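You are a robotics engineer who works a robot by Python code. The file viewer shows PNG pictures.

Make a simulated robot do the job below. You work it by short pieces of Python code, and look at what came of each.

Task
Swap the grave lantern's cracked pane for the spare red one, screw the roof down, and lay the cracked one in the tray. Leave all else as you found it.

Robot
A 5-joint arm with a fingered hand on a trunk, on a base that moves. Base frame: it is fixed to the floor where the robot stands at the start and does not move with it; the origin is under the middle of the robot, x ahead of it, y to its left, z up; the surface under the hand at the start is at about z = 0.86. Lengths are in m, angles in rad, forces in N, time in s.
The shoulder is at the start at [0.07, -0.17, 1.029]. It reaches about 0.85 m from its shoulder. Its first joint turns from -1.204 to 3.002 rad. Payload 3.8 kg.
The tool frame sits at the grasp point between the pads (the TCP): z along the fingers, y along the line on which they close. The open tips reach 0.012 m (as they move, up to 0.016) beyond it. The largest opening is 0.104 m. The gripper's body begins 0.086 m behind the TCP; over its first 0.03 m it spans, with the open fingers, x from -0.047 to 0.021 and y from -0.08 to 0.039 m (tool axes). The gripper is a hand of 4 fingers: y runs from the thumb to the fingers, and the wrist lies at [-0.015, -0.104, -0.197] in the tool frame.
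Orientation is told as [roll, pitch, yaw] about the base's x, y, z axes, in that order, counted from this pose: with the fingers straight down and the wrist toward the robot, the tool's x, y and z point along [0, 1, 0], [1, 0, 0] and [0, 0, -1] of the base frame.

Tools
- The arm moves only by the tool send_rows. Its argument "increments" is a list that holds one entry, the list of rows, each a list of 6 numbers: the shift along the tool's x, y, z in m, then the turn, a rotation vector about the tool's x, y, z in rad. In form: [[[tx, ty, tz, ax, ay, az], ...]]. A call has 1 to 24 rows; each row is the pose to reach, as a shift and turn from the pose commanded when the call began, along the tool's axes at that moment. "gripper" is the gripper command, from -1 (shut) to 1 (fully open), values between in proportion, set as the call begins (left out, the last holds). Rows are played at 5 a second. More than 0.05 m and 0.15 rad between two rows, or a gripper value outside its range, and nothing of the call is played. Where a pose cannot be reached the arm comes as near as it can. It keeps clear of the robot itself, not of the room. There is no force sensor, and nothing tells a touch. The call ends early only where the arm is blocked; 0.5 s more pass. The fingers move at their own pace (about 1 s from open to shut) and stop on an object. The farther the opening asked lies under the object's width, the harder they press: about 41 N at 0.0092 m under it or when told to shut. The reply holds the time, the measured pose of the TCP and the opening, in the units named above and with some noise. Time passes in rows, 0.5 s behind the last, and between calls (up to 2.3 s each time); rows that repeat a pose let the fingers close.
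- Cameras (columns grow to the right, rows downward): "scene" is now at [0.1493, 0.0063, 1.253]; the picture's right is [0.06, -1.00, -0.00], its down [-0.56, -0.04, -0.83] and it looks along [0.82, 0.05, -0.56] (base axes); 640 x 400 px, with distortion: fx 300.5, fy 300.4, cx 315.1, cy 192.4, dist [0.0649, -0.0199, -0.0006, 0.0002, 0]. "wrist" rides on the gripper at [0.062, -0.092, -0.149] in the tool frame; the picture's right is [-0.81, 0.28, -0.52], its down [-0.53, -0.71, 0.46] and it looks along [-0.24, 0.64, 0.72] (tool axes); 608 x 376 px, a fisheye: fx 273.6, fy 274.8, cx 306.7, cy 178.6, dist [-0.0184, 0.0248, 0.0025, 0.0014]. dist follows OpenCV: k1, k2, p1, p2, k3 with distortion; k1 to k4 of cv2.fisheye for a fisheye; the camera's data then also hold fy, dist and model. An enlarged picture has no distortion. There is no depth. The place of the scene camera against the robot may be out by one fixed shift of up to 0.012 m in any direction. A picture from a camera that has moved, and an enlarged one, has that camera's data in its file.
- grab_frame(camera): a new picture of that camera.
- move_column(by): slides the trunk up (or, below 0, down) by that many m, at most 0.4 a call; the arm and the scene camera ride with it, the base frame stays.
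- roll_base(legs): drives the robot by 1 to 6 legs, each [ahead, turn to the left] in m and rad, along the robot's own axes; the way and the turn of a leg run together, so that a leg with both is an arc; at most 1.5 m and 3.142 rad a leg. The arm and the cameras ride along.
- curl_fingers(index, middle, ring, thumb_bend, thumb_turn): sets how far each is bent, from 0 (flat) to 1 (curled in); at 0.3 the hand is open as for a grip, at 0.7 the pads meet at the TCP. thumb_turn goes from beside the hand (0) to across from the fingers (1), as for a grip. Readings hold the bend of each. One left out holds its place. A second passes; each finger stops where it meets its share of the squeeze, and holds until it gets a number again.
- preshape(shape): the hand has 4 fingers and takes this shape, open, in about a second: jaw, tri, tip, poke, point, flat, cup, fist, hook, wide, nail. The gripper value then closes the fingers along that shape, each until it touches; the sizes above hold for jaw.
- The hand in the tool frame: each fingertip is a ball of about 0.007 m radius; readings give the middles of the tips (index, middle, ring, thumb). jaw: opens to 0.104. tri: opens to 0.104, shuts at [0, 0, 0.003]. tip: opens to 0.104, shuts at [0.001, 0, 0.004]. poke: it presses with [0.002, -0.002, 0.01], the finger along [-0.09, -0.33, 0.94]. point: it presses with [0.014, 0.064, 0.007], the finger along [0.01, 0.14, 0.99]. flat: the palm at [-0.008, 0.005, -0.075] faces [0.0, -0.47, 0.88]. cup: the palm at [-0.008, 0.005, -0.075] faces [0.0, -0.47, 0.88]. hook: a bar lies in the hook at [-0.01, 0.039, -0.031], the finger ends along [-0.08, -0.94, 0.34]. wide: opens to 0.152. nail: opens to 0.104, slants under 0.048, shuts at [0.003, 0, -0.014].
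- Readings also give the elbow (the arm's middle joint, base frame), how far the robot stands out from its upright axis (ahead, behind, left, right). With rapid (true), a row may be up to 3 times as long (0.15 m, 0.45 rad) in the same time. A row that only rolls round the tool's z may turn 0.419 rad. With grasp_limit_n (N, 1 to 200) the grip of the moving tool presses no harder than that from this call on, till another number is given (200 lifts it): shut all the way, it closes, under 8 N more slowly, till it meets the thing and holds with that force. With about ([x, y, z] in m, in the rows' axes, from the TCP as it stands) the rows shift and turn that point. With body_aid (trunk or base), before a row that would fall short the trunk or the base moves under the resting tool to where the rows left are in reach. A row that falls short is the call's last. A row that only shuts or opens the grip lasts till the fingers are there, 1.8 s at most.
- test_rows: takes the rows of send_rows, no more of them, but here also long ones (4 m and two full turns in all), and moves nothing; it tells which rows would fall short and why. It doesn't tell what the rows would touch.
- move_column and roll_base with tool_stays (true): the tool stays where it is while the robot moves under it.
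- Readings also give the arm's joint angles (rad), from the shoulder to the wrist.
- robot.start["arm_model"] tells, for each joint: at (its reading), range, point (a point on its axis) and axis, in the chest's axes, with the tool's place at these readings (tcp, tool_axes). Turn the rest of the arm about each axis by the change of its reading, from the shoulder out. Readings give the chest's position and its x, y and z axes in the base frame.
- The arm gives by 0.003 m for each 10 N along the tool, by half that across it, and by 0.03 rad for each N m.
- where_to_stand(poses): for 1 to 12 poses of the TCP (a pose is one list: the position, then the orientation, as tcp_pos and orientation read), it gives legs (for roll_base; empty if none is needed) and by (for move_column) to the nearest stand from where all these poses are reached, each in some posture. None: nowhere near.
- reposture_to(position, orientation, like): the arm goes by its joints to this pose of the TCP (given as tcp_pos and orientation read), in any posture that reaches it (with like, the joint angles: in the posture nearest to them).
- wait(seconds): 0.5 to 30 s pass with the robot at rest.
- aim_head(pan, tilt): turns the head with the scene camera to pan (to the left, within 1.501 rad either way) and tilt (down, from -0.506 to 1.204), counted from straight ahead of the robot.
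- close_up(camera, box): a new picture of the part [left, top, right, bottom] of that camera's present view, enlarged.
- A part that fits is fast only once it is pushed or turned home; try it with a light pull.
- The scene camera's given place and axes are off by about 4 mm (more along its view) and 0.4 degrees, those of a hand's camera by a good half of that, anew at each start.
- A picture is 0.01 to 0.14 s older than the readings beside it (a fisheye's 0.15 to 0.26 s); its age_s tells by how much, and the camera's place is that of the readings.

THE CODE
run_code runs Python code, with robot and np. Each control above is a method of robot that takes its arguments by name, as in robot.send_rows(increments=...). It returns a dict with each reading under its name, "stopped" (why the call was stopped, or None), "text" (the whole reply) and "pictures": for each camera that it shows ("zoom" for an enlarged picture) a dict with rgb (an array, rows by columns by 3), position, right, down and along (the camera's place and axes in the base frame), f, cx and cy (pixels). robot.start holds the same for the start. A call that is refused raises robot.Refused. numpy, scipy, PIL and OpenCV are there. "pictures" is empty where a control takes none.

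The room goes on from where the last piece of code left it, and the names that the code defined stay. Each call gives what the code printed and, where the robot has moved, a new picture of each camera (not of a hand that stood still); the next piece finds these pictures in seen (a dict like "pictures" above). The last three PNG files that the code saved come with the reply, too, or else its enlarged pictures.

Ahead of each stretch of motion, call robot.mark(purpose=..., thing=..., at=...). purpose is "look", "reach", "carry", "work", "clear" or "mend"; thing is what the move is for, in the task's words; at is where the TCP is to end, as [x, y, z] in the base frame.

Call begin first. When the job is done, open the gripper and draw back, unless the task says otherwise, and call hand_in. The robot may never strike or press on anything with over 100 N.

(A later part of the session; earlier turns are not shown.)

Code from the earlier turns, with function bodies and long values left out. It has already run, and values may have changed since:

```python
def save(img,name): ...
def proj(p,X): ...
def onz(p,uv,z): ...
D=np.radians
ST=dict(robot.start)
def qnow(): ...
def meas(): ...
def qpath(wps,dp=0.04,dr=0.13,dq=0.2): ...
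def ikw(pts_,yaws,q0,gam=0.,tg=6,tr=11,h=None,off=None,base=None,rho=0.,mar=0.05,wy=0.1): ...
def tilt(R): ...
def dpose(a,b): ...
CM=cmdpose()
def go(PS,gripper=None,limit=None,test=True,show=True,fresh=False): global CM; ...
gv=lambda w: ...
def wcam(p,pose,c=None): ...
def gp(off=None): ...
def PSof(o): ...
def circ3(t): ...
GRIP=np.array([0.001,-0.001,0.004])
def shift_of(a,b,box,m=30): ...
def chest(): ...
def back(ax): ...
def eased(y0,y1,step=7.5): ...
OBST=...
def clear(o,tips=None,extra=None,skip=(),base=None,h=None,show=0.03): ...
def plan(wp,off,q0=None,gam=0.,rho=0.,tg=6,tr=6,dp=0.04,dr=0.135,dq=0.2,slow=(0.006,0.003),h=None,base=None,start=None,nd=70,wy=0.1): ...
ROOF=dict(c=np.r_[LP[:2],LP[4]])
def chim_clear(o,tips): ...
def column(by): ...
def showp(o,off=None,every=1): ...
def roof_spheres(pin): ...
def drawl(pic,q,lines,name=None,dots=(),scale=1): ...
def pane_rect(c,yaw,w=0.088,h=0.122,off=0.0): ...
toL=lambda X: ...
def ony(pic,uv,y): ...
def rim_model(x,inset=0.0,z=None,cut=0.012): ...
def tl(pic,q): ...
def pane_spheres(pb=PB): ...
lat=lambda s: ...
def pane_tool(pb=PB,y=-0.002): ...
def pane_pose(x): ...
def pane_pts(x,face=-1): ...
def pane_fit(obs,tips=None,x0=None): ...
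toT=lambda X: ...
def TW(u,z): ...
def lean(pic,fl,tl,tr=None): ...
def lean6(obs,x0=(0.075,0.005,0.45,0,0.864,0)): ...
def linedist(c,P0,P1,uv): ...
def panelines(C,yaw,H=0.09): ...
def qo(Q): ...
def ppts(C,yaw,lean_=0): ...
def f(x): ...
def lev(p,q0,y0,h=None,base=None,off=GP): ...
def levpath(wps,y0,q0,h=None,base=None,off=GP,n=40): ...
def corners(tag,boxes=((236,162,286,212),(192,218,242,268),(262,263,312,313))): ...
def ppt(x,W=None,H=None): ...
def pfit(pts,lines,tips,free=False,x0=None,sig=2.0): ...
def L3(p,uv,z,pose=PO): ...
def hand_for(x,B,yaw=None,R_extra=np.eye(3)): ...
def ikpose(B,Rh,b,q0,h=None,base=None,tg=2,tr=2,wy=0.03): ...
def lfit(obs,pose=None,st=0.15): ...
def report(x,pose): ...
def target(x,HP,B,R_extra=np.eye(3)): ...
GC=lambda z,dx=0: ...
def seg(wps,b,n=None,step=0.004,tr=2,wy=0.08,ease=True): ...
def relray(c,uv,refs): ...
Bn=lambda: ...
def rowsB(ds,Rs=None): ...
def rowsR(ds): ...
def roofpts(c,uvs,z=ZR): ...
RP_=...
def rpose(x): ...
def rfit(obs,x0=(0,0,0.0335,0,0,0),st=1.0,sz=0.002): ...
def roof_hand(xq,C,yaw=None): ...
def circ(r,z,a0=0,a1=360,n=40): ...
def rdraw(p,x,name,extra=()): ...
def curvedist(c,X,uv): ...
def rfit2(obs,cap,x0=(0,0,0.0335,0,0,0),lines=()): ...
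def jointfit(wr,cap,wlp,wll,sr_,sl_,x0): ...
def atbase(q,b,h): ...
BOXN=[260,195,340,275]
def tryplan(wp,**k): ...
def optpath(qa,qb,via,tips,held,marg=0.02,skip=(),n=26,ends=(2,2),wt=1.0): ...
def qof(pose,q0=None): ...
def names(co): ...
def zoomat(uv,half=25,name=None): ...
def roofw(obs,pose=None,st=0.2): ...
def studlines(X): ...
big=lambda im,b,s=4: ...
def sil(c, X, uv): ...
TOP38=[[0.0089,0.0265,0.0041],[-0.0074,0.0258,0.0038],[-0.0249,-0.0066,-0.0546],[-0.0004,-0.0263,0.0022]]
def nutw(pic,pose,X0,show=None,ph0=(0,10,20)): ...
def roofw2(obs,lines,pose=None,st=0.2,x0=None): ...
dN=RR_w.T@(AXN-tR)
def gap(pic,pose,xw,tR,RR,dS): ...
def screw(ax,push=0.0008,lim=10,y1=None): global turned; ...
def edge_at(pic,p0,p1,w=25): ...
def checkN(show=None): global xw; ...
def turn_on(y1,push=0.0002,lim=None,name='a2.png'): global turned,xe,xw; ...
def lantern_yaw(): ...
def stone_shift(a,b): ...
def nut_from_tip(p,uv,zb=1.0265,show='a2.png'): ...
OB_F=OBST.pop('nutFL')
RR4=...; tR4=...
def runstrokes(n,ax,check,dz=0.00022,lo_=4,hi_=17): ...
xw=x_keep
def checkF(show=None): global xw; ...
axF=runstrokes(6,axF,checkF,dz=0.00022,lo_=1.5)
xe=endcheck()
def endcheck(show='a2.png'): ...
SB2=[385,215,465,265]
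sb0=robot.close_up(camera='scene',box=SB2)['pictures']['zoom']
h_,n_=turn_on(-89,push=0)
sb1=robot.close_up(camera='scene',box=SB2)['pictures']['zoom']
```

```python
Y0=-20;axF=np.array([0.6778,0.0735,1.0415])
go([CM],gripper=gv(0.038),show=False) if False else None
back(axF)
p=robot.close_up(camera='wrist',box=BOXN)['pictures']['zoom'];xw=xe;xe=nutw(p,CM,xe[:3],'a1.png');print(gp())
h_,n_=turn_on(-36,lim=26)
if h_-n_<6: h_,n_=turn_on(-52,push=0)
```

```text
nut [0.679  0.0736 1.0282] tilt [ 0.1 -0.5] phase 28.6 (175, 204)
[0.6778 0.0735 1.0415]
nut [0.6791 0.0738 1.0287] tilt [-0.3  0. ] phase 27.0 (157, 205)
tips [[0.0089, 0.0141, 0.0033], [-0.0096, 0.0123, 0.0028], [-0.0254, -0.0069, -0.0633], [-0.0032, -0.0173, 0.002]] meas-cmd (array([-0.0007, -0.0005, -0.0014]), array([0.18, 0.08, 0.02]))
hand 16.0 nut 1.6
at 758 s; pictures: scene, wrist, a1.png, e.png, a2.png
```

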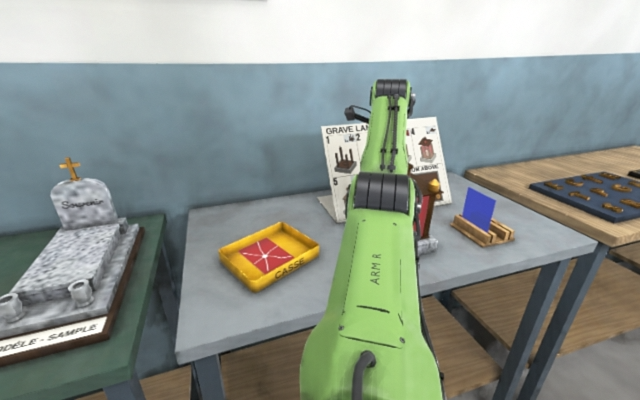

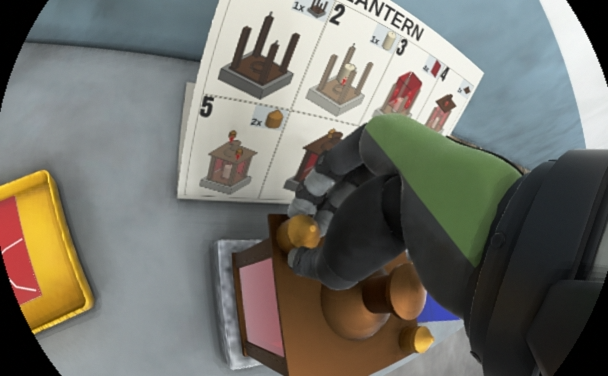

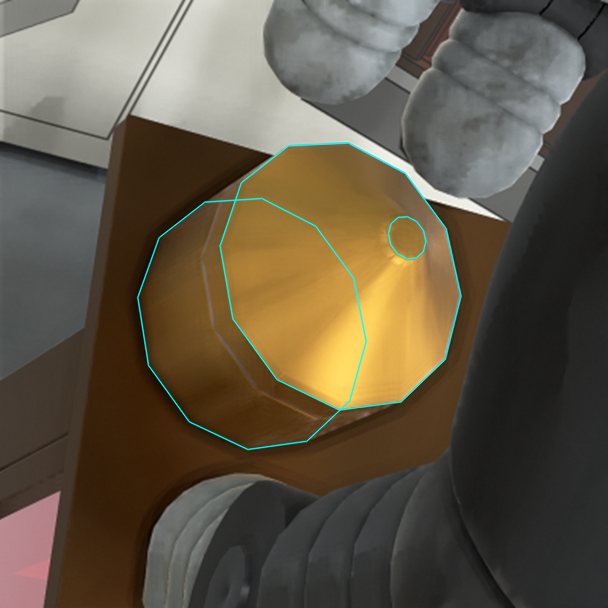

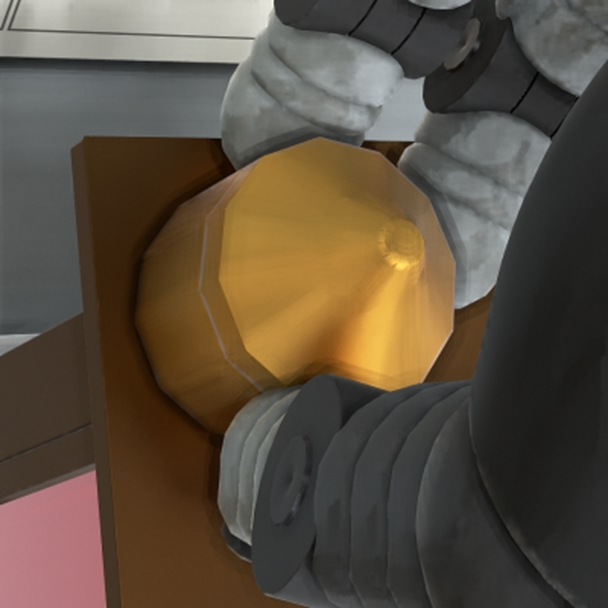

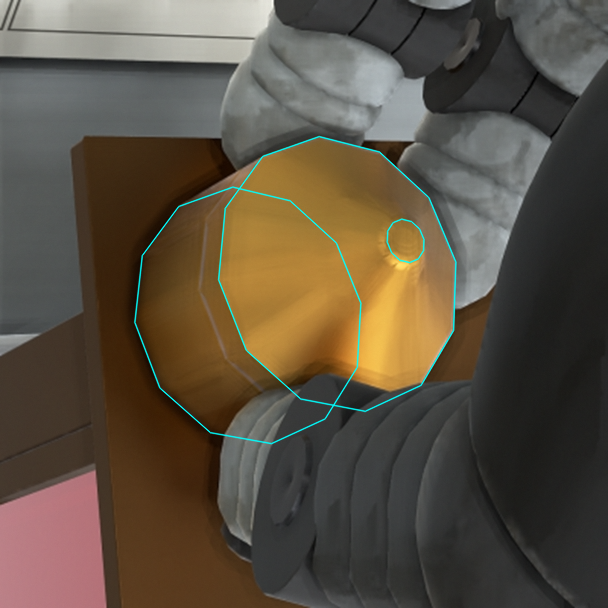

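```python
h_,n_=turn_on(-50,push=0)
sb1=robot.close_up(camera='scene',box=SB2)['pictures']['zoom'];save(np.vstack([sb0['rgb'],sb1['rgb']]),'sb.png')
```

```text
nut [0.6785 0.0733 1.0285] tilt [-0.4  0. ] phase 17.7 (158, 200)
tips [[0.009, 0.014, 0.0034], [-0.0096, 0.0123, 0.0028], [-0.0256, -0.0051, -0.0648], [-0.0032, -0.0173, 0.002]] meas-cmd (array([-0.0003, -0.0002, -0.0013]), array([ 0.  , -0.1 , -0.08]))
hand 14.0 nut 9.2
at 759 s; pictures: scene, wrist, e.png, a2.png, sb.png
```

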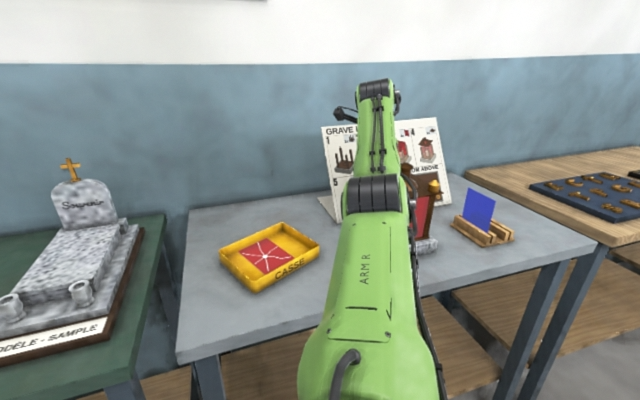

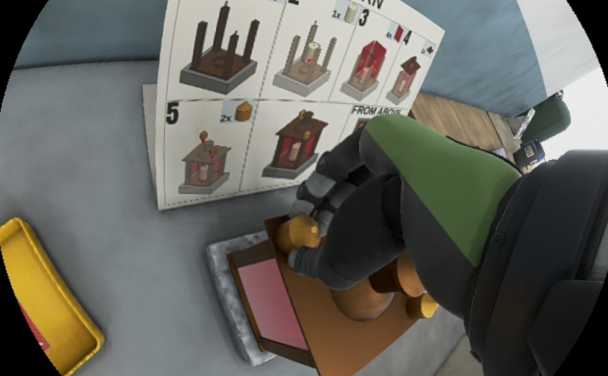

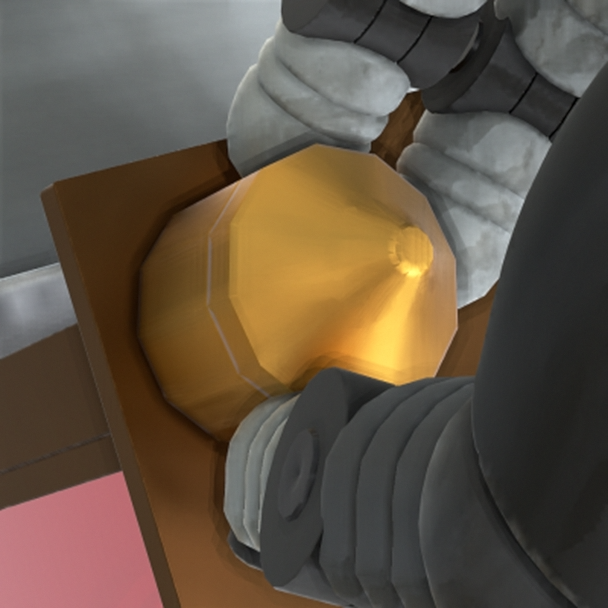

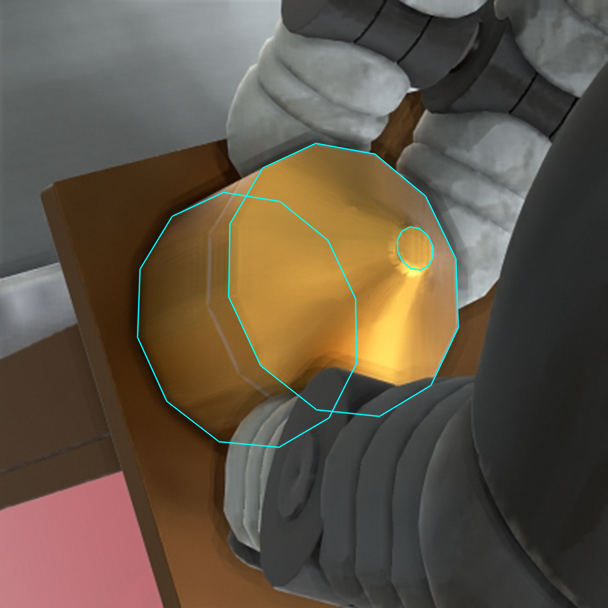

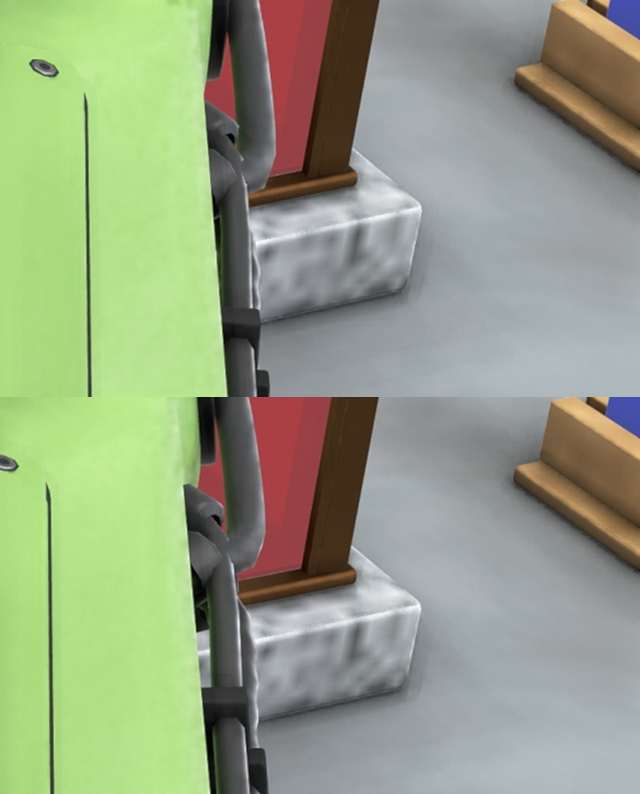

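```python
h_,n_=turn_on(-64,push=0)
sb1=robot.close_up(camera='scene',box=SB2)['pictures']['zoom'];save(np.vstack([sb0['rgb'],sb1['rgb']]),'sb.png')
```

```text
nut [0.6791 0.0729 1.0285] tilt [-0.4 -0.7] phase 3.6 (144, 203)
tips [[0.009, 0.014, 0.0034], [-0.0096, 0.0123, 0.0028], [-0.0256, -0.0051, -0.0648], [-0.0032, -0.0173, 0.002]] meas-cmd (array([-0.0003, -0.    , -0.0008]), array([0.18, 0.57, 0.32]))
hand 13.9 nut 14.2
at 760 s; pictures: scene, wrist, e.png, a2.png, sb.png
```

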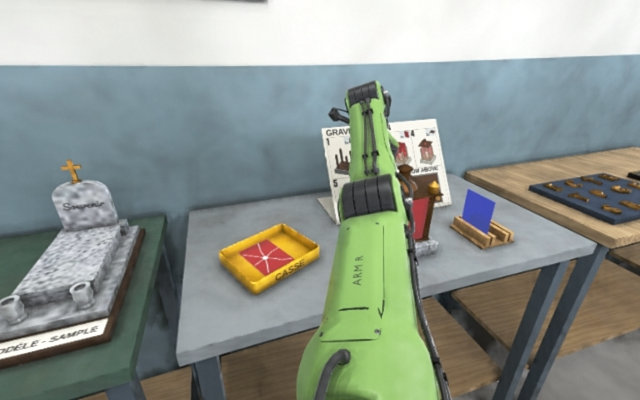

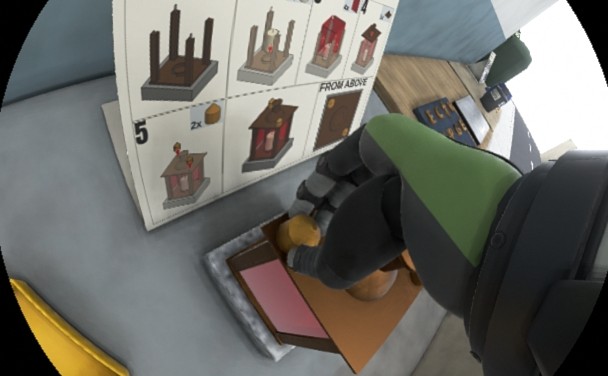

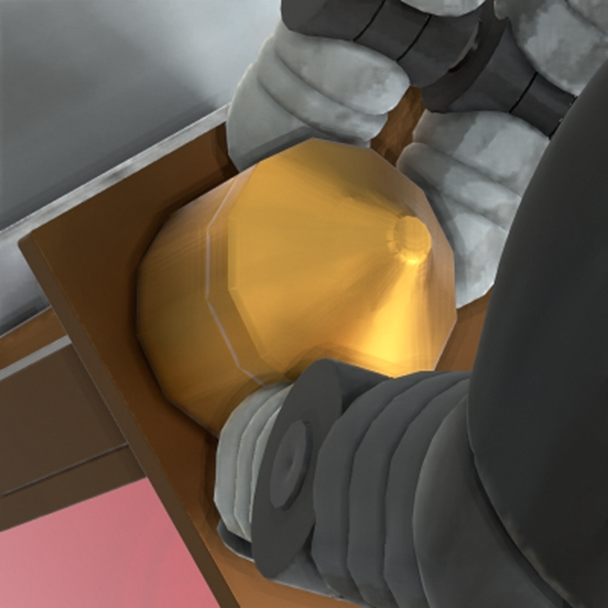

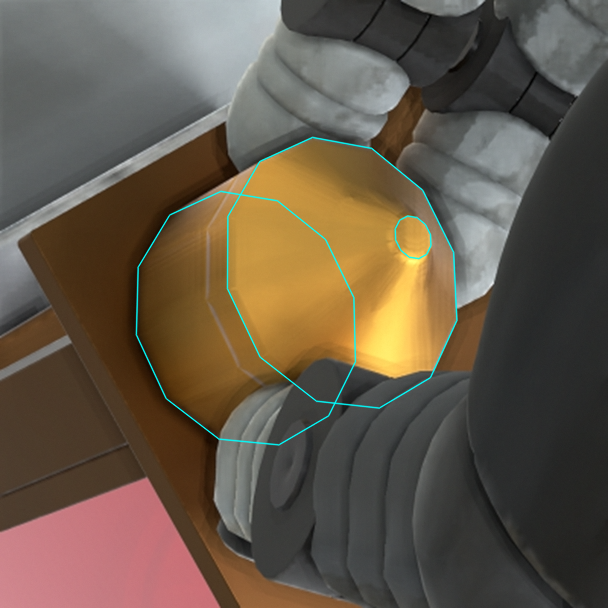

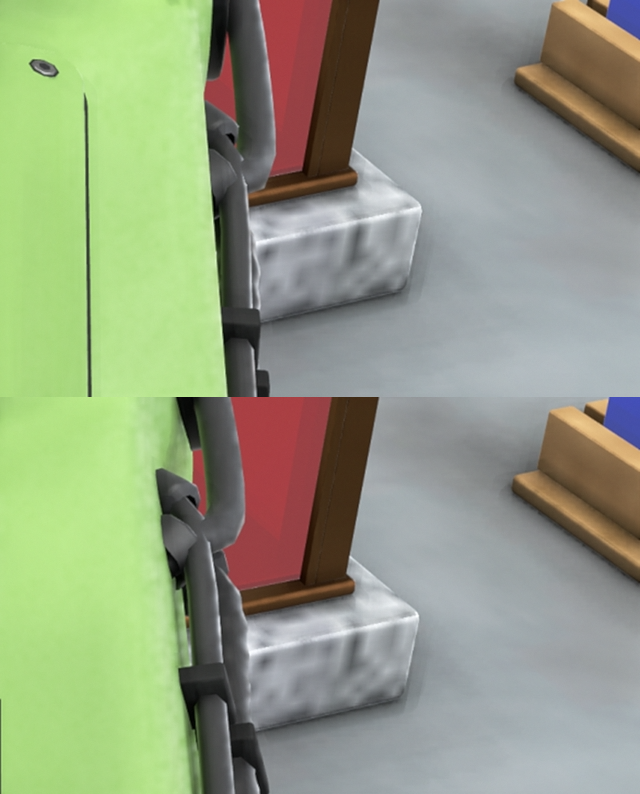

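```python
h_,n_=turn_on(-78,push=0)
if h_-n_<6: h_,n_=turn_on(-91,push=0)
sb1=robot.close_up(camera='scene',box=SB2)['pictures']['zoom'];save(np.vstack([sb0['rgb'],sb1['rgb']]),'sb.png')
```

```text
nut [0.6793 0.0729 1.0287] tilt [-0.1 -0.7] phase 22.8 (145, 204)
tips [[0.01, 0.0134, 0.004], [-0.0102, 0.0118, 0.0033], [-0.0256, -0.0051, -0.0648], [-0.0017, -0.0153, 0.0018]] meas-cmd (array([-0.0013,  0.0005, -0.0001]), array([0.07, 0.35, 0.67]))
hand 14.0 nut 10.7
nut [0.6809 0.0725 1.0287] tilt [-0.2 -0.2] phase 20.5 (149, 205)
tips [[0.0086, 0.0146, 0.0045], [-0.0092, 0.0116, 0.0032], [-0.0256, -0.0051, -0.0648], [-0.0032, -0.0153, 0.0023]] meas-cmd (array([-0.0015, -0.0006, -0.0018]), array([-0.13,  0.25,  0.43]))
hand 13.0 nut 2.3
at 764 s; pictures: scene, wrist, e.png, a2.png, sb.png
```

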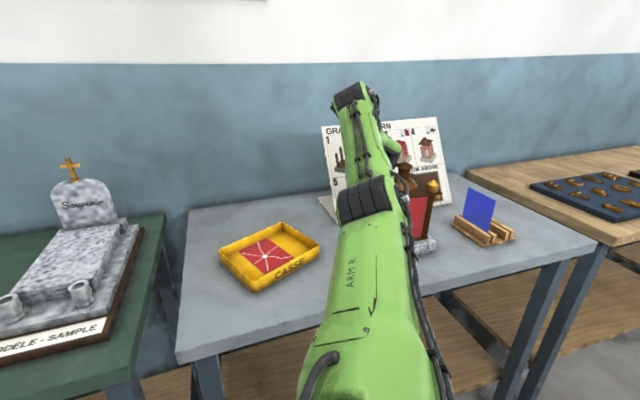

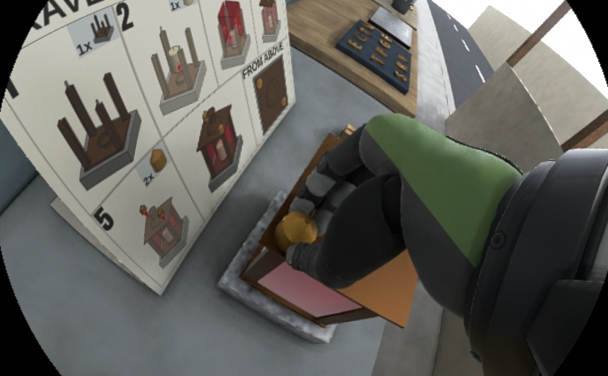

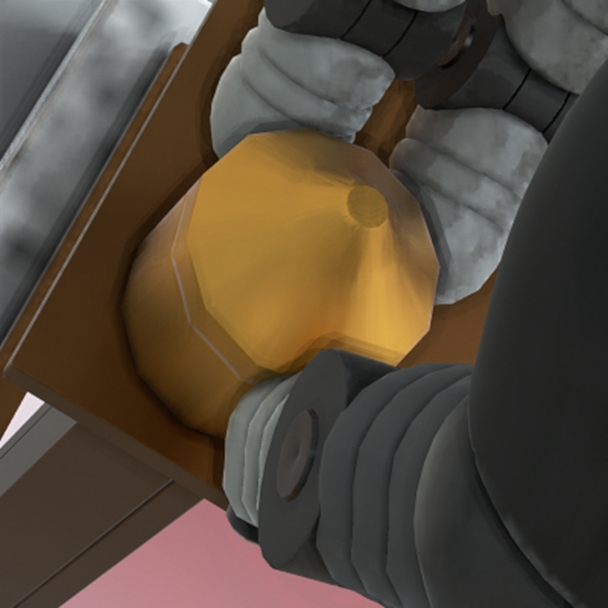

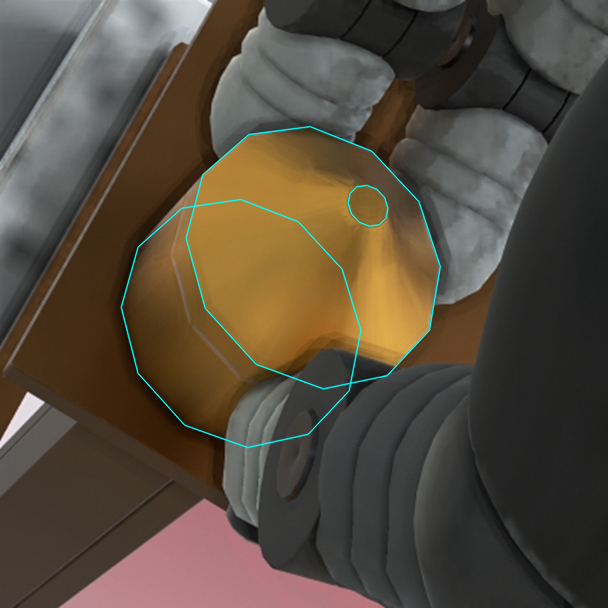

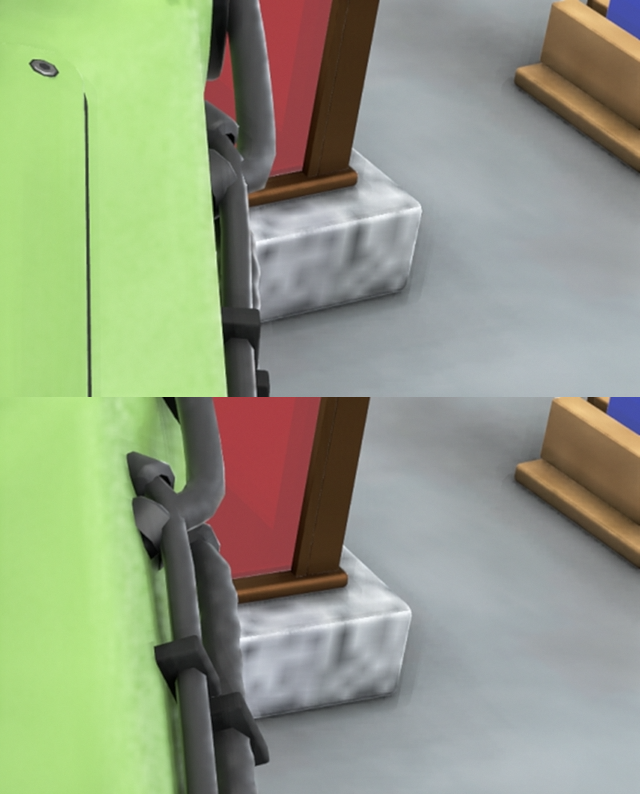

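```python
axN2=np.array([0.5655,-0.0165,1.0415])
for y in range(-110,1,10):
    a=ikw([axN2],[D(y)],[1.2,1.6,0.7,-1.75,0.6],D(2),6,11,off=GRIP)[0];print(y,tilt(a['R']).round(1),a['q'].round(2),round(a['ep'],4),chim_clear([a],TOP38))
```

```text
-110 [-110.     2.     0.2] [ 1.01  1.69  0.42 -1.79  1.16] 0.0 [(9, 'thumb')]
-100 [-100.     2.8   -3.7] [ 1.05  1.69  0.43 -1.76  0.97] 0.0 [(13, 'thumb')]
-90 [-90.1   4.3  -6.9] [ 1.09  1.7   0.44 -1.73  0.77] 0.0 [(18, 'thumb')]
-80 [-80.4   6.3  -9. ] [ 1.15  1.7   0.45 -1.7   0.58] 0.0 [(24, 'thumb')]
-70 [-70.5   8.8  -8.9] [ 1.24  1.7   0.47 -1.68  0.4 ] 0.0001 [(31, 'thumb')]
-60 [-60.4  11.   -5.3] [ 1.39  1.71  0.5  -1.67  0.21] 0.0001 [(32, 'finger0')]
-50 [-49.9  11.2   1. ] [ 1.58  1.72  0.55 -1.67  0.03] 0.0001 [(27, 'finger0')]
-40 [-39.7   8.8   5.5] [ 1.75  1.73  0.6  -1.67 -0.17] 0.0001 [(23, 'finger0')]
-30 [-29.8   5.6   5.5] [ 1.85  1.72  0.64 -1.68 -0.37] 0.0 [(19, 'finger0')]
-20 [-20.    3.1   2.6] [ 1.92  1.71  0.66 -1.69 -0.57] 0.0 [(15, 'finger0')]
-10 [-10.    1.5  -1.7] [ 1.97  1.7   0.67 -1.7  -0.78] 0.0 [(11, 'finger0')]
0 [ 0.1  0.7 -6.3] [ 2.02  1.69  0.69 -1.72 -0.98] 0.0 [(6, 'finger0')]
at 764 s; pictures: none, as the robot has not moved
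```

```python
c,A,hd=chest()
for back_ in(0,0.05,0.10):
    for h in(1.02,1.04,1.055,1.08,1.105):
        b=(c[0]-back_*np.cos(hd),c[1]-back_*np.sin(hd),hd);row=[]
        for y in range(-110,-9,12):
            a=ikw([axN2],[D(y)],[1.2,1.6,0.7,-1.75,0.6],D(1.5),6,8,off=GRIP,base=b,h=h)[0];row.append(round(float(np.degrees(np.arccos(-a['R'][2,2])))+a['ep']*2000))
        print(back_,h,row)
```

```text
0 1.02 [10, 6, 3, 1, 0, 1, 4, 8, 13]
0 1.04 [7, 3, 1, 3, 3, 2, 1, 4, 9]
0 1.055 [5, 2, 3, 5, 5, 5, 2, 2, 6]
0 1.08 [3, 3, 6, 8, 9, 8, 6, 3, 3]
0 1.105 [1, 5, 9, 11, 12, 11, 9, 6, 2]
0.05 1.02 [13, 8, 5, 2, 1, 0, 1, 4, 8]
0.05 1.04 [10, 5, 2, 2, 3, 3, 2, 1, 5]
0.05 1.055 [8, 3, 2, 4, 6, 6, 5, 2, 2]
0.05 1.08 [5, 2, 5, 8, 9, 9, 8, 6, 2]
0.05 1.105 [2, 4, 8, 11, 12, 12, 11, 9, 5]
0.1 1.02 [25, 12, 8, 4, 2, 1, 0, 2, 5]
0.1 1.04 [19, 9, 4, 1, 2, 3, 3, 2, 2]
0.1 1.055 [13, 6, 2, 2, 5, 6, 5, 4, 1]
0.1 1.08 [8, 3, 2, 6, 8, 9, 9, 8, 5]
0.1 1.105 [5, 2, 5, 9, 12, 12, 12, 11, 8]
at 764 s; pictures: none, as the robot has not moved
```

```python
OBST['nutFL']=(np.array([0.679,0.073,1.0445]),OB_F[1],OB_F[2])
p0=gp();T=tilt(CM[1]);q0_=qof(CM)
aU=ikw([p0+[0,0,0.033]],[D(-80)],qnow(),D(0),6,6,off=GRIP,wy=0.02)[0];print(tilt(aU['R']).round(1),aU['q'].round(2))
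aN=ikw([axN2+[0,0,0.032]],[D(-26)],[1.85,1.7,0.64,-1.68,-0.4],D(1.5),6,8,off=GRIP,h=1.04,wy=0.05)[0];print(tilt(aN['R']).round(1),aN['q'].round(2),aN['ep'])
via=[aU['q']+(aN['q']-aU['q'])*t+np.array([0,0,0.12,-0.03,0])*np.sin(np.pi*t) for t in(0.25,0.5,0.75)]
Qc=optpath(aU['q'],aN['q'],via,TOP38,None,marg=0.016,skip=('nutFL',),ends=(3,0.5),wt=0.6)
Q=qpath([q0_]+list(Qc[::3])+[Qc[-1]],dp=0.03,dr=0.125);Q=list(Q[:-1])+[Q[-2]+(Q[-1]-Q[-2])*t for t in(0.65,0.92,1.0,1.0)]
o=qo(Q);showp(o,GRIP,2);clear(o,tips=TOP38,skip=('chimney','studFL','studNR'),show=0.03);print(chim_clear(o,TOP38))
```

```text
[-79.6  -3.6   4.3] [ 1.09  1.53  0.71 -1.71  0.89]
[-25.6  -6.6  -7.3] [ 1.78  1.68  0.93 -1.73 -0.48] 7.510279478378018e-05
0 [0.6802 0.0741 1.0624] [-84.7  -2.1   6.4] [ 1.09  1.52  0.68 -1.71  1.  ] 0.0
2 [0.6654 0.0716 1.0857] [-71.8  -1.6   1.6] [ 1.18  1.55  0.73 -1.73  0.7 ] 0.0
4 [0.6394 0.0551 1.1093] [-57.9   0.2  -0.2] [ 1.35  1.59  0.78 -1.74  0.36] 0.0
6 [0.6005 0.0256 1.1213] [-43.8   0.8   0.4] [ 1.58  1.64  0.82 -1.76 -0.  ] 0.0
8 [ 0.5749 -0.0019  1.1316] [-31.   -3.6  -3.4] [ 1.73  1.67  0.89 -1.75 -0.33] 0.0
10 [ 0.5663 -0.0153  1.1392] [-26.   -6.3  -7. ] [ 1.77  1.68  0.92 -1.73 -0.47] 0.0
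12 [ 0.5655 -0.0165  1.1399] [-25.6  -6.6  -7.3] [ 1.78  1.68  0.93 -1.73 -0.48] 0.0
clear {'roof': (0.027, 'finger1', 0), 'nutFL': (0.0072, 'finger0', 0)}
[(12, 'finger2'), (23, 'finger2'), (21, 'finger1'), (16, 'finger1'), (20, 'finger1'), (25, 'finger1'), (27, 'finger0'), (35, 'finger0'), (48, 'finger0'), (58, 'finger0'), (62, 'finger0'), (64, 'finger0'), (64, 'finger0')]
at 764 s; pictures: none, as the robot has not moved
```

```python
robot.mark(purpose='reach',thing='brass finial (near right)',at=[0.5655,-0.0165,1.045])
go([CM,CM]+PSof(qo([q0_+(Q[0]-q0_)*0.35]))+PSof(o),gripper=gv(0.038),limit=10)
cw=wcam(robot.grab_frame(camera='wrist')['pictures']['wrist'],CM);U={k:proj(cw,tR4+RR4@np.array(RP_[k]))[0] for k in('FL','FR','NL','NR')};print(U)
wz=robot.close_up(camera='wrist',box=[110,140,330,360])['pictures']['zoom'];save(wz['rgb'],'wz.png')
```

```text
t 768.0 tcp [0.5651, -0.0172, 1.1448] ori [ -7.4  -6.5 -25.5] w 0.0395 q [ 1.775  1.677  0.93  -1.731 -0.478] chest [-0.0569, 0.5222, 1.1057] hd 49.99 stopped None
meas-cmd (array([-0.0006, -0.0001,  0.0007]), array([-0.01,  0.09,  0.09])) tilt [-25.5  -6.5  -7.4]
{'FL': array([144.3925, 133.6267]), 'FR': array([249.7402, 176.3541]), 'NL': array([105.5144, 257.0492]), 'NR': array([244.4975, 288.8815])}
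at 768 s; pictures: scene, wrist, wz.png
```

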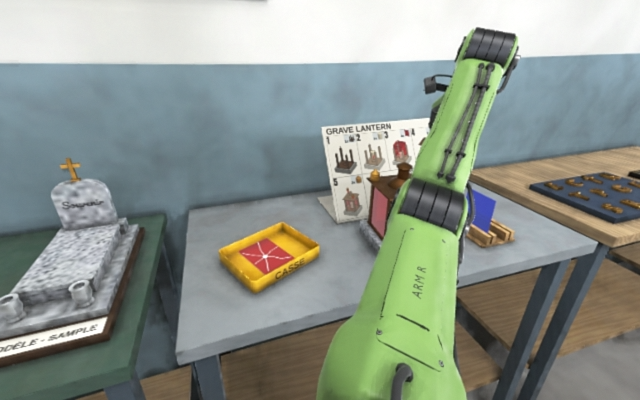

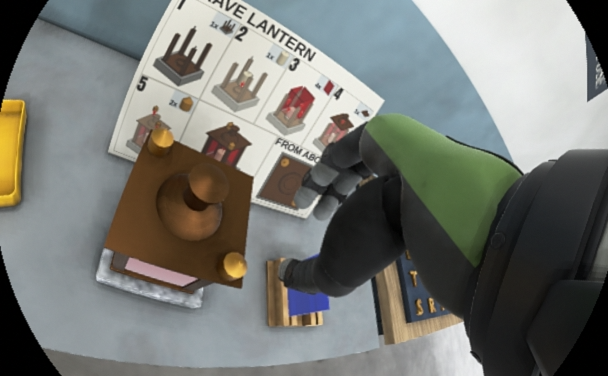

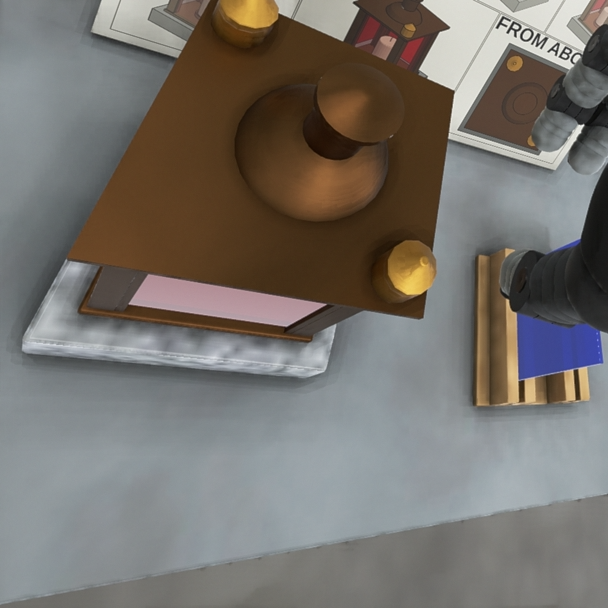

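```python
tR5,RR5=roofw([(wz,'NL',(67,258)),(wz,'NR',(423,318)),(wz,'FR',(454,90))])
wn=zoomat((233,267),25);XN=onz(wcam(wz,CM),(424,263),tR5[2]+0.029);print(XN,tR5+RR5@dN)
xw=nutw(wn,CM,np.r_[XN[:2],tR5[2]],'a1.png')
```

```text
roof [0.6257 0.0274 1.0303] [-0.   -0.01 -9.34] res [-0.1 -0.1  0.3 -0.1 -0.2  0.3 -0.  -0.1]
[ 0.5655 -0.013   1.0593] [ 0.5669 -0.0139  1.0303]
nut [ 0.5679 -0.0154  1.0268] tilt [-0.7 -0.5] phase 17.1 (151, 189)
at 768 s; pictures: a1.png
```

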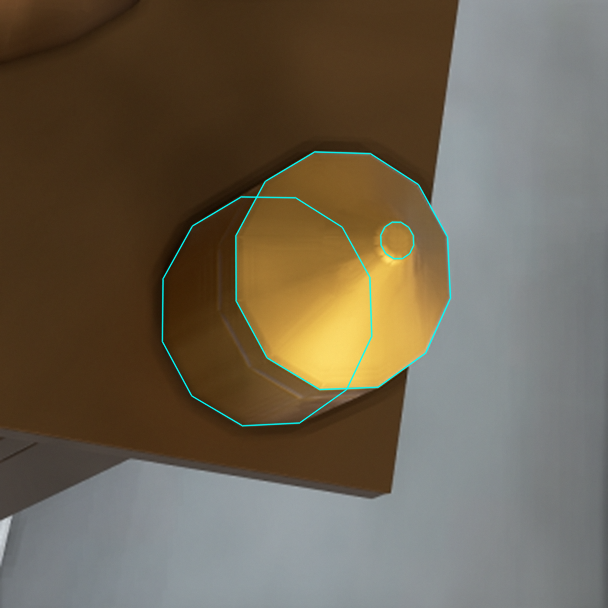

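```python
ROOF['c']=np.array([0.6257,0.0274,1.0297])
column(1.04-chest()[0][2])
axN2=np.array([0.5666,-0.0142,1.0415]);p0=gp();T=tilt(CM[1]);print(p0,T)
o=plan([list(p0)+[T[0]],list(axN2+[0,0,0.014])+[-25],list(axN2)+[-24]],GRIP,gam=D(1.5),tg=6,tr=8,wy=0.05,dp=0.012,dr=0.06,slow=(0.006,0.002));showp(o,GRIP,2);print(min(chim_clear(o,TOP38)))
go(PSof(o))
p=robot.close_up(camera='wrist',box=BOXN)['pictures']['zoom'];xe=nutw(p,CM,np.r_[axN2[:2],1.028],'a1.png');print(gp())
```

```text
t 769.4 tcp [0.5645, -0.0177, 1.0798] ori [ -7.3  -6.3 -25.6] w 0.0395 q [ 1.775  1.679  0.929 -1.731 -0.476] chest [-0.0578, 0.5223, 1.0411] hd 49.99 stopped None
chest from tool [-0.0568  0.5228  1.041 ] 50.04 read [-0.0578  0.5223  1.0411] 49.98
[ 0.5657 -0.0169  1.0744] [-25.5583  -6.4045  -7.2788]
0 [ 0.5663 -0.0152  1.0661] [-25.1  -5.2  -6.2] [ 1.79  1.68  0.91 -1.73 -0.48] 0.0001
2 [ 0.5666 -0.0142  1.0481] [-24.5  -2.8  -4.2] [ 1.81  1.68  0.86 -1.74 -0.49] 0.0
4 [ 0.5666 -0.0142  1.0415] [-23.9  -2.1  -3.6] [ 1.82  1.68  0.84 -1.73 -0.5 ] 0.0
(16, 'finger0')
t 770.7 tcp [0.5651, -0.0151, 1.0461] ori [ -3.8  -2.1 -24.2] w 0.0395 q [ 1.815  1.682  0.846 -1.742 -0.494] chest [-0.0571, 0.5218, 1.0383] hd 49.98 stopped None
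meas-cmd (array([-0.002 ,  0.0001,  0.0005]), array([-0.27,  0.09, -0.3 ])) tilt [-24.2  -2.1  -3.8]
nut [ 0.5673 -0.0133  1.0253] tilt [0.2 0.1] phase 17.2 (173, 198)
[ 0.5666 -0.0142  1.0415]
at 771 s; pictures: scene, wrist, a1.png
```

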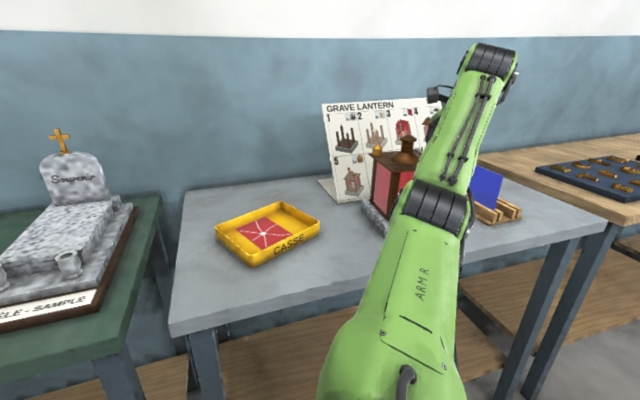

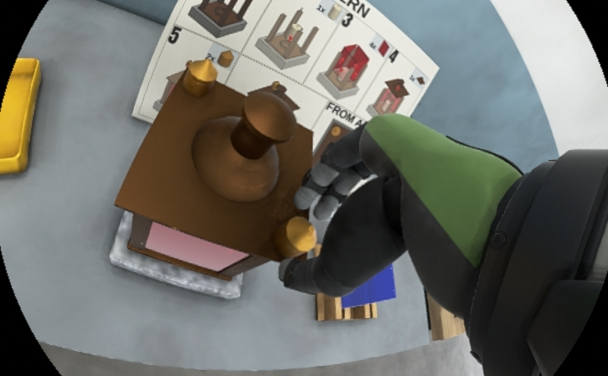

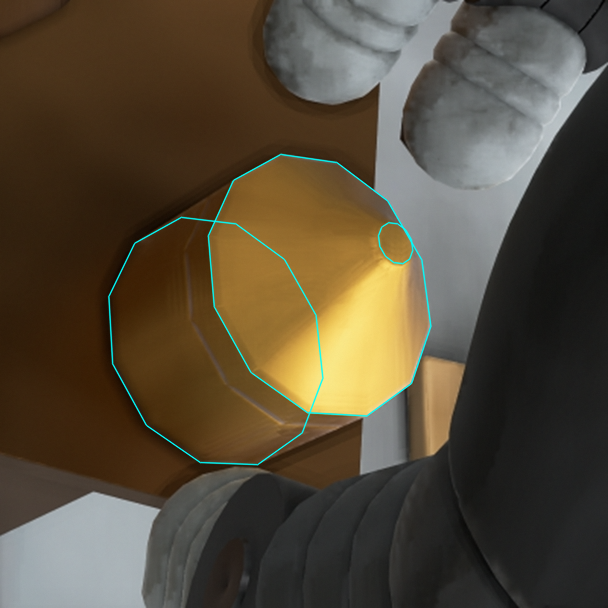

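```python
robot.mark(purpose='work',thing='brass finial (near right)',at=[0.5668,-0.013,1.042])
axN2=np.array([0.5669,-0.0130,1.0385])
def arc(a,b,y0,y1,gam=1.5,q0=None):
    s=eased(y0,y1);return ikw([a+(b-a)*t for t in s],D(y0+(y1-y0)*s),qnow() if q0 is None else q0,D(gam),6,8,off=GRIP)
o=ikw([gp()+(axN2-gp())*t for t in(0.7,1)],D(np.array([-24,-24.])),qnow(),D(1.5),6,8,off=GRIP);go(PSof(o),show=False)
def roofyaw():
    """roof's yaw from its front edge and left corners in the wrist view"""
    g=robot.grab_frame(camera='wrist')['pictures']['wrist'];cw=wcam(g,CM);z=tR5[2]-0.002
    uv=proj(cw,tR5+RR5@np.array(RP_['NL']))[0];k=zoomat(uv,25) if 25<uv[0]<583 and uv[1]<365 else None
    return k
SB3=[345,185,425,250];sb0=robot.close_up(camera='scene',box=SB3)['pictures']['zoom']
h_,n_=turn_on(-52,push=0,lim=26)
sb1=robot.close_up(camera='scene',box=SB3)['pictures']['zoom'];save(np.vstack([sb0['rgb'],sb1['rgb']]),'sb.png')
```

```text
nut [ 0.5653 -0.0155  1.0275] tilt [-0.8 -0.2] phase 16.0 (135, 203)
tips [[0.0091, 0.011, 0.0032], [-0.0087, 0.014, 0.0027], [-0.0247, -0.006, -0.064], [-0.0058, -0.0173, 0.0028]] meas-cmd (array([ 0.0008,  0.0016, -0.    ]), array([ 0.04, -0.13,  0.19]))
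hand 28.1 nut 1.2
at 774 s; pictures: scene, wrist, e.png, a2.png, sb.png
```

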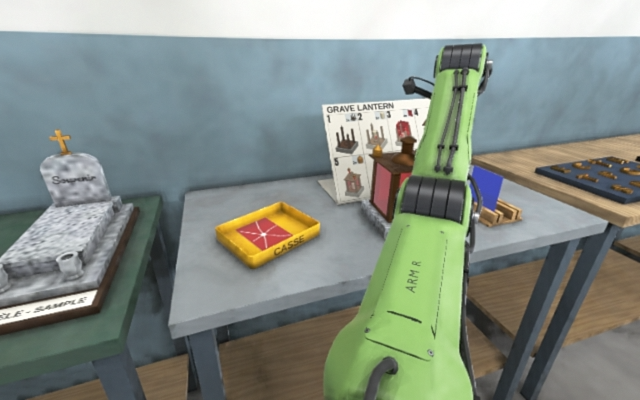

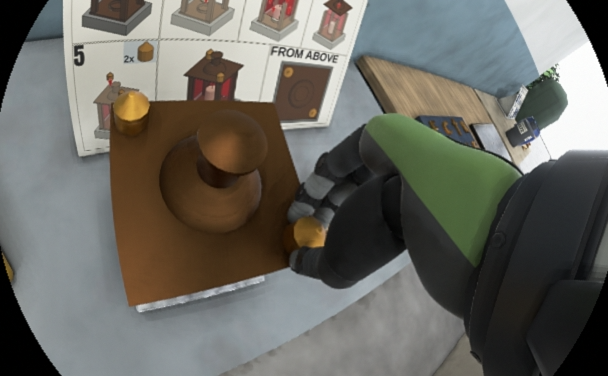

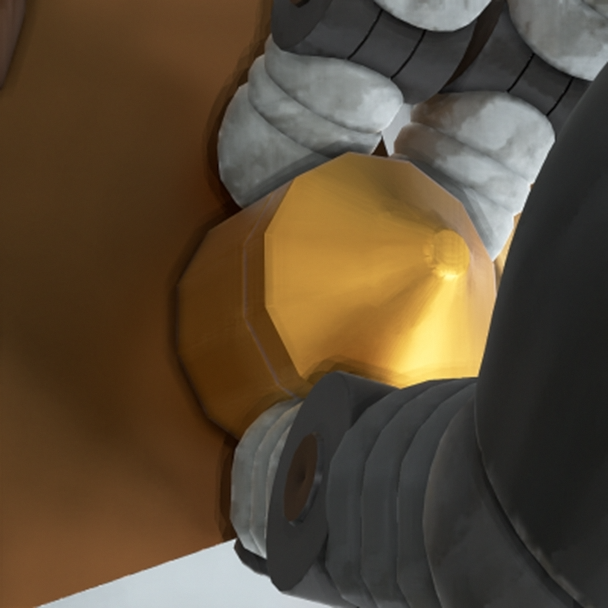

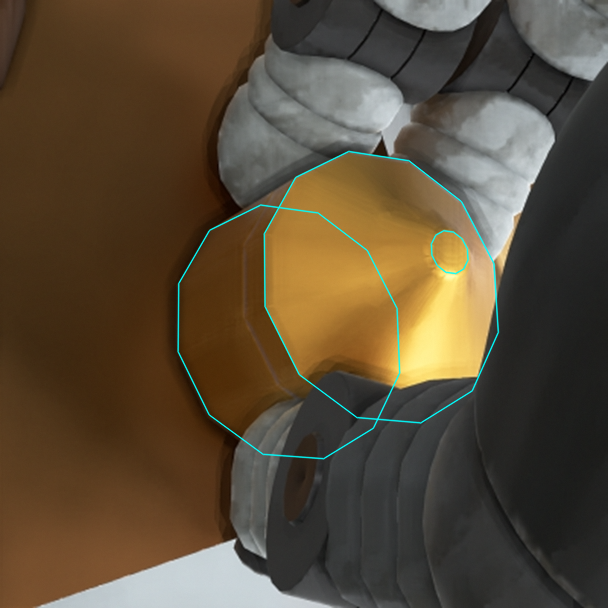

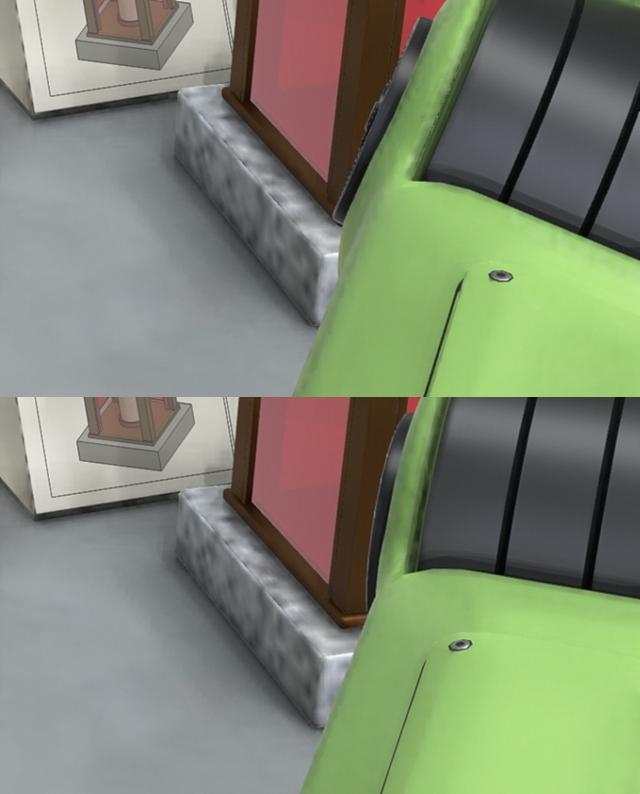

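```python
h_,n_=turn_on(-62,push=0)
sb1=robot.close_up(camera='scene',box=SB3)['pictures']['zoom'];save(np.vstack([sb0['rgb'],sb1['rgb']]),'sb.png')
s1=shift_of(sb0['rgb'],sb1['rgb'],(170,80,230,160))[0];s3=shift_of(sb0['rgb'],sb1['rgb'],(20,20,150,115))[0];print('stone vs board',(s1-s3).round(1))
```

```text
nut [ 0.565  -0.014   1.0282] tilt [-0.1  0. ] phase 12.4 (147, 203)
tips [[0.0091, 0.011, 0.0032], [-0.0063, 0.0142, 0.0028], [-0.0248, -0.0032, -0.0653], [-0.0058, -0.0173, 0.0028]] meas-cmd (array([ 0.0009,  0.0007, -0.0004]), array([-0.17,  0.02,  0.26]))
hand 10.0 nut 3.7
stone vs board [-0.4  0.4]
at 775 s; pictures: scene, wrist, e.png, a2.png, sb.png
```

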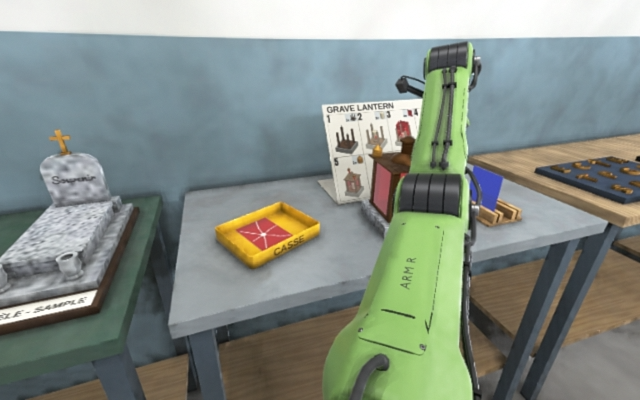

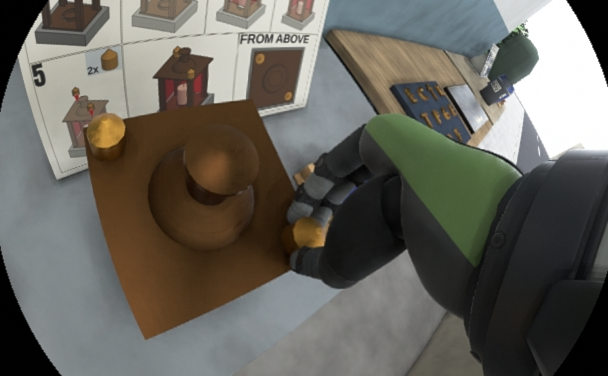

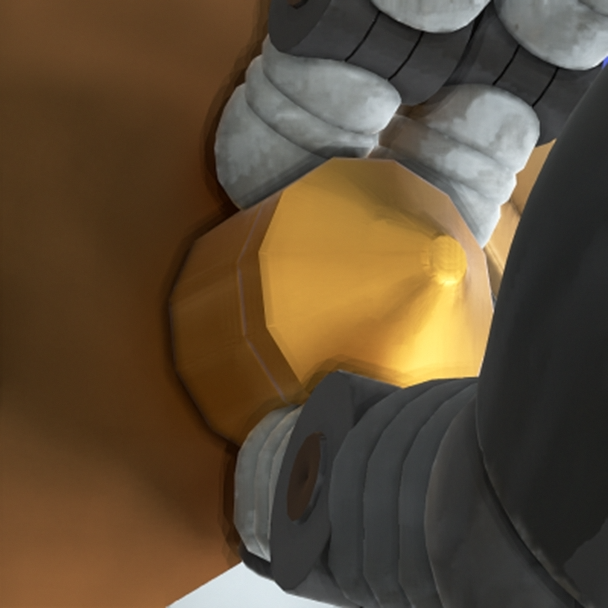

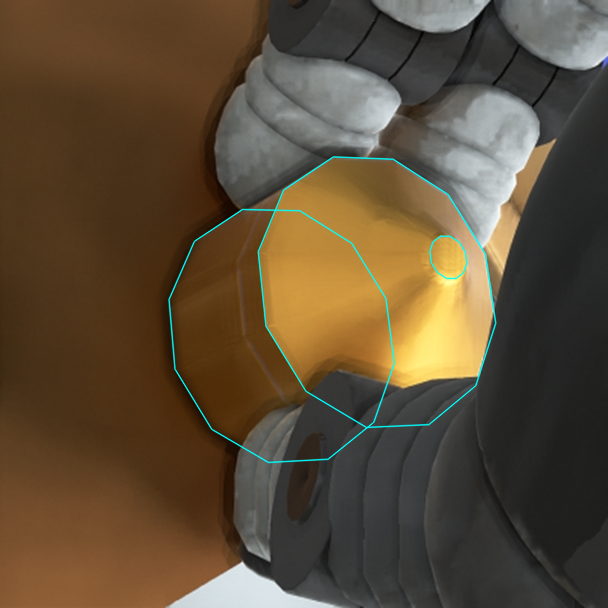

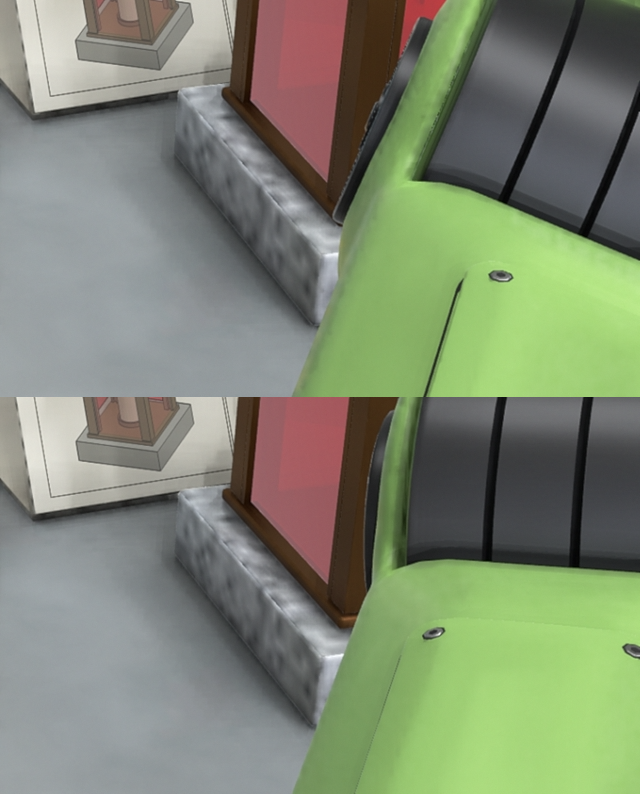

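```python
h_,n_=turn_on(-74,push=0,lim=34)
sb1=robot.close_up(camera='scene',box=SB3)['pictures']['zoom'];save(np.vstack([sb0['rgb'],sb1['rgb']]),'sb.png')
s1=shift_of(sb0['rgb'],sb1['rgb'],(170,80,230,160))[0];s3=shift_of(sb0['rgb'],sb1['rgb'],(20,20,150,115))[0];print('stone vs board',(s1-s3).round(1))
```

```text
nut [ 0.5634 -0.0147  1.0287] tilt [-0.2  0.3] phase 8.3 (145, 204)
tips [[0.0069, 0.0138, 0.0027], [-0.0097, 0.0092, 0.0023], [-0.0248, -0.0032, -0.0653], [-0.0034, -0.0172, 0.0023]] meas-cmd (array([-0.003 , -0.0013, -0.0004]), array([ 0.09, -0.24,  0.21]))
hand 12.0 nut 4.0
stone vs board [-0.6  0.2]
at 776 s; pictures: scene, wrist, e.png, a2.png, sb.png
```

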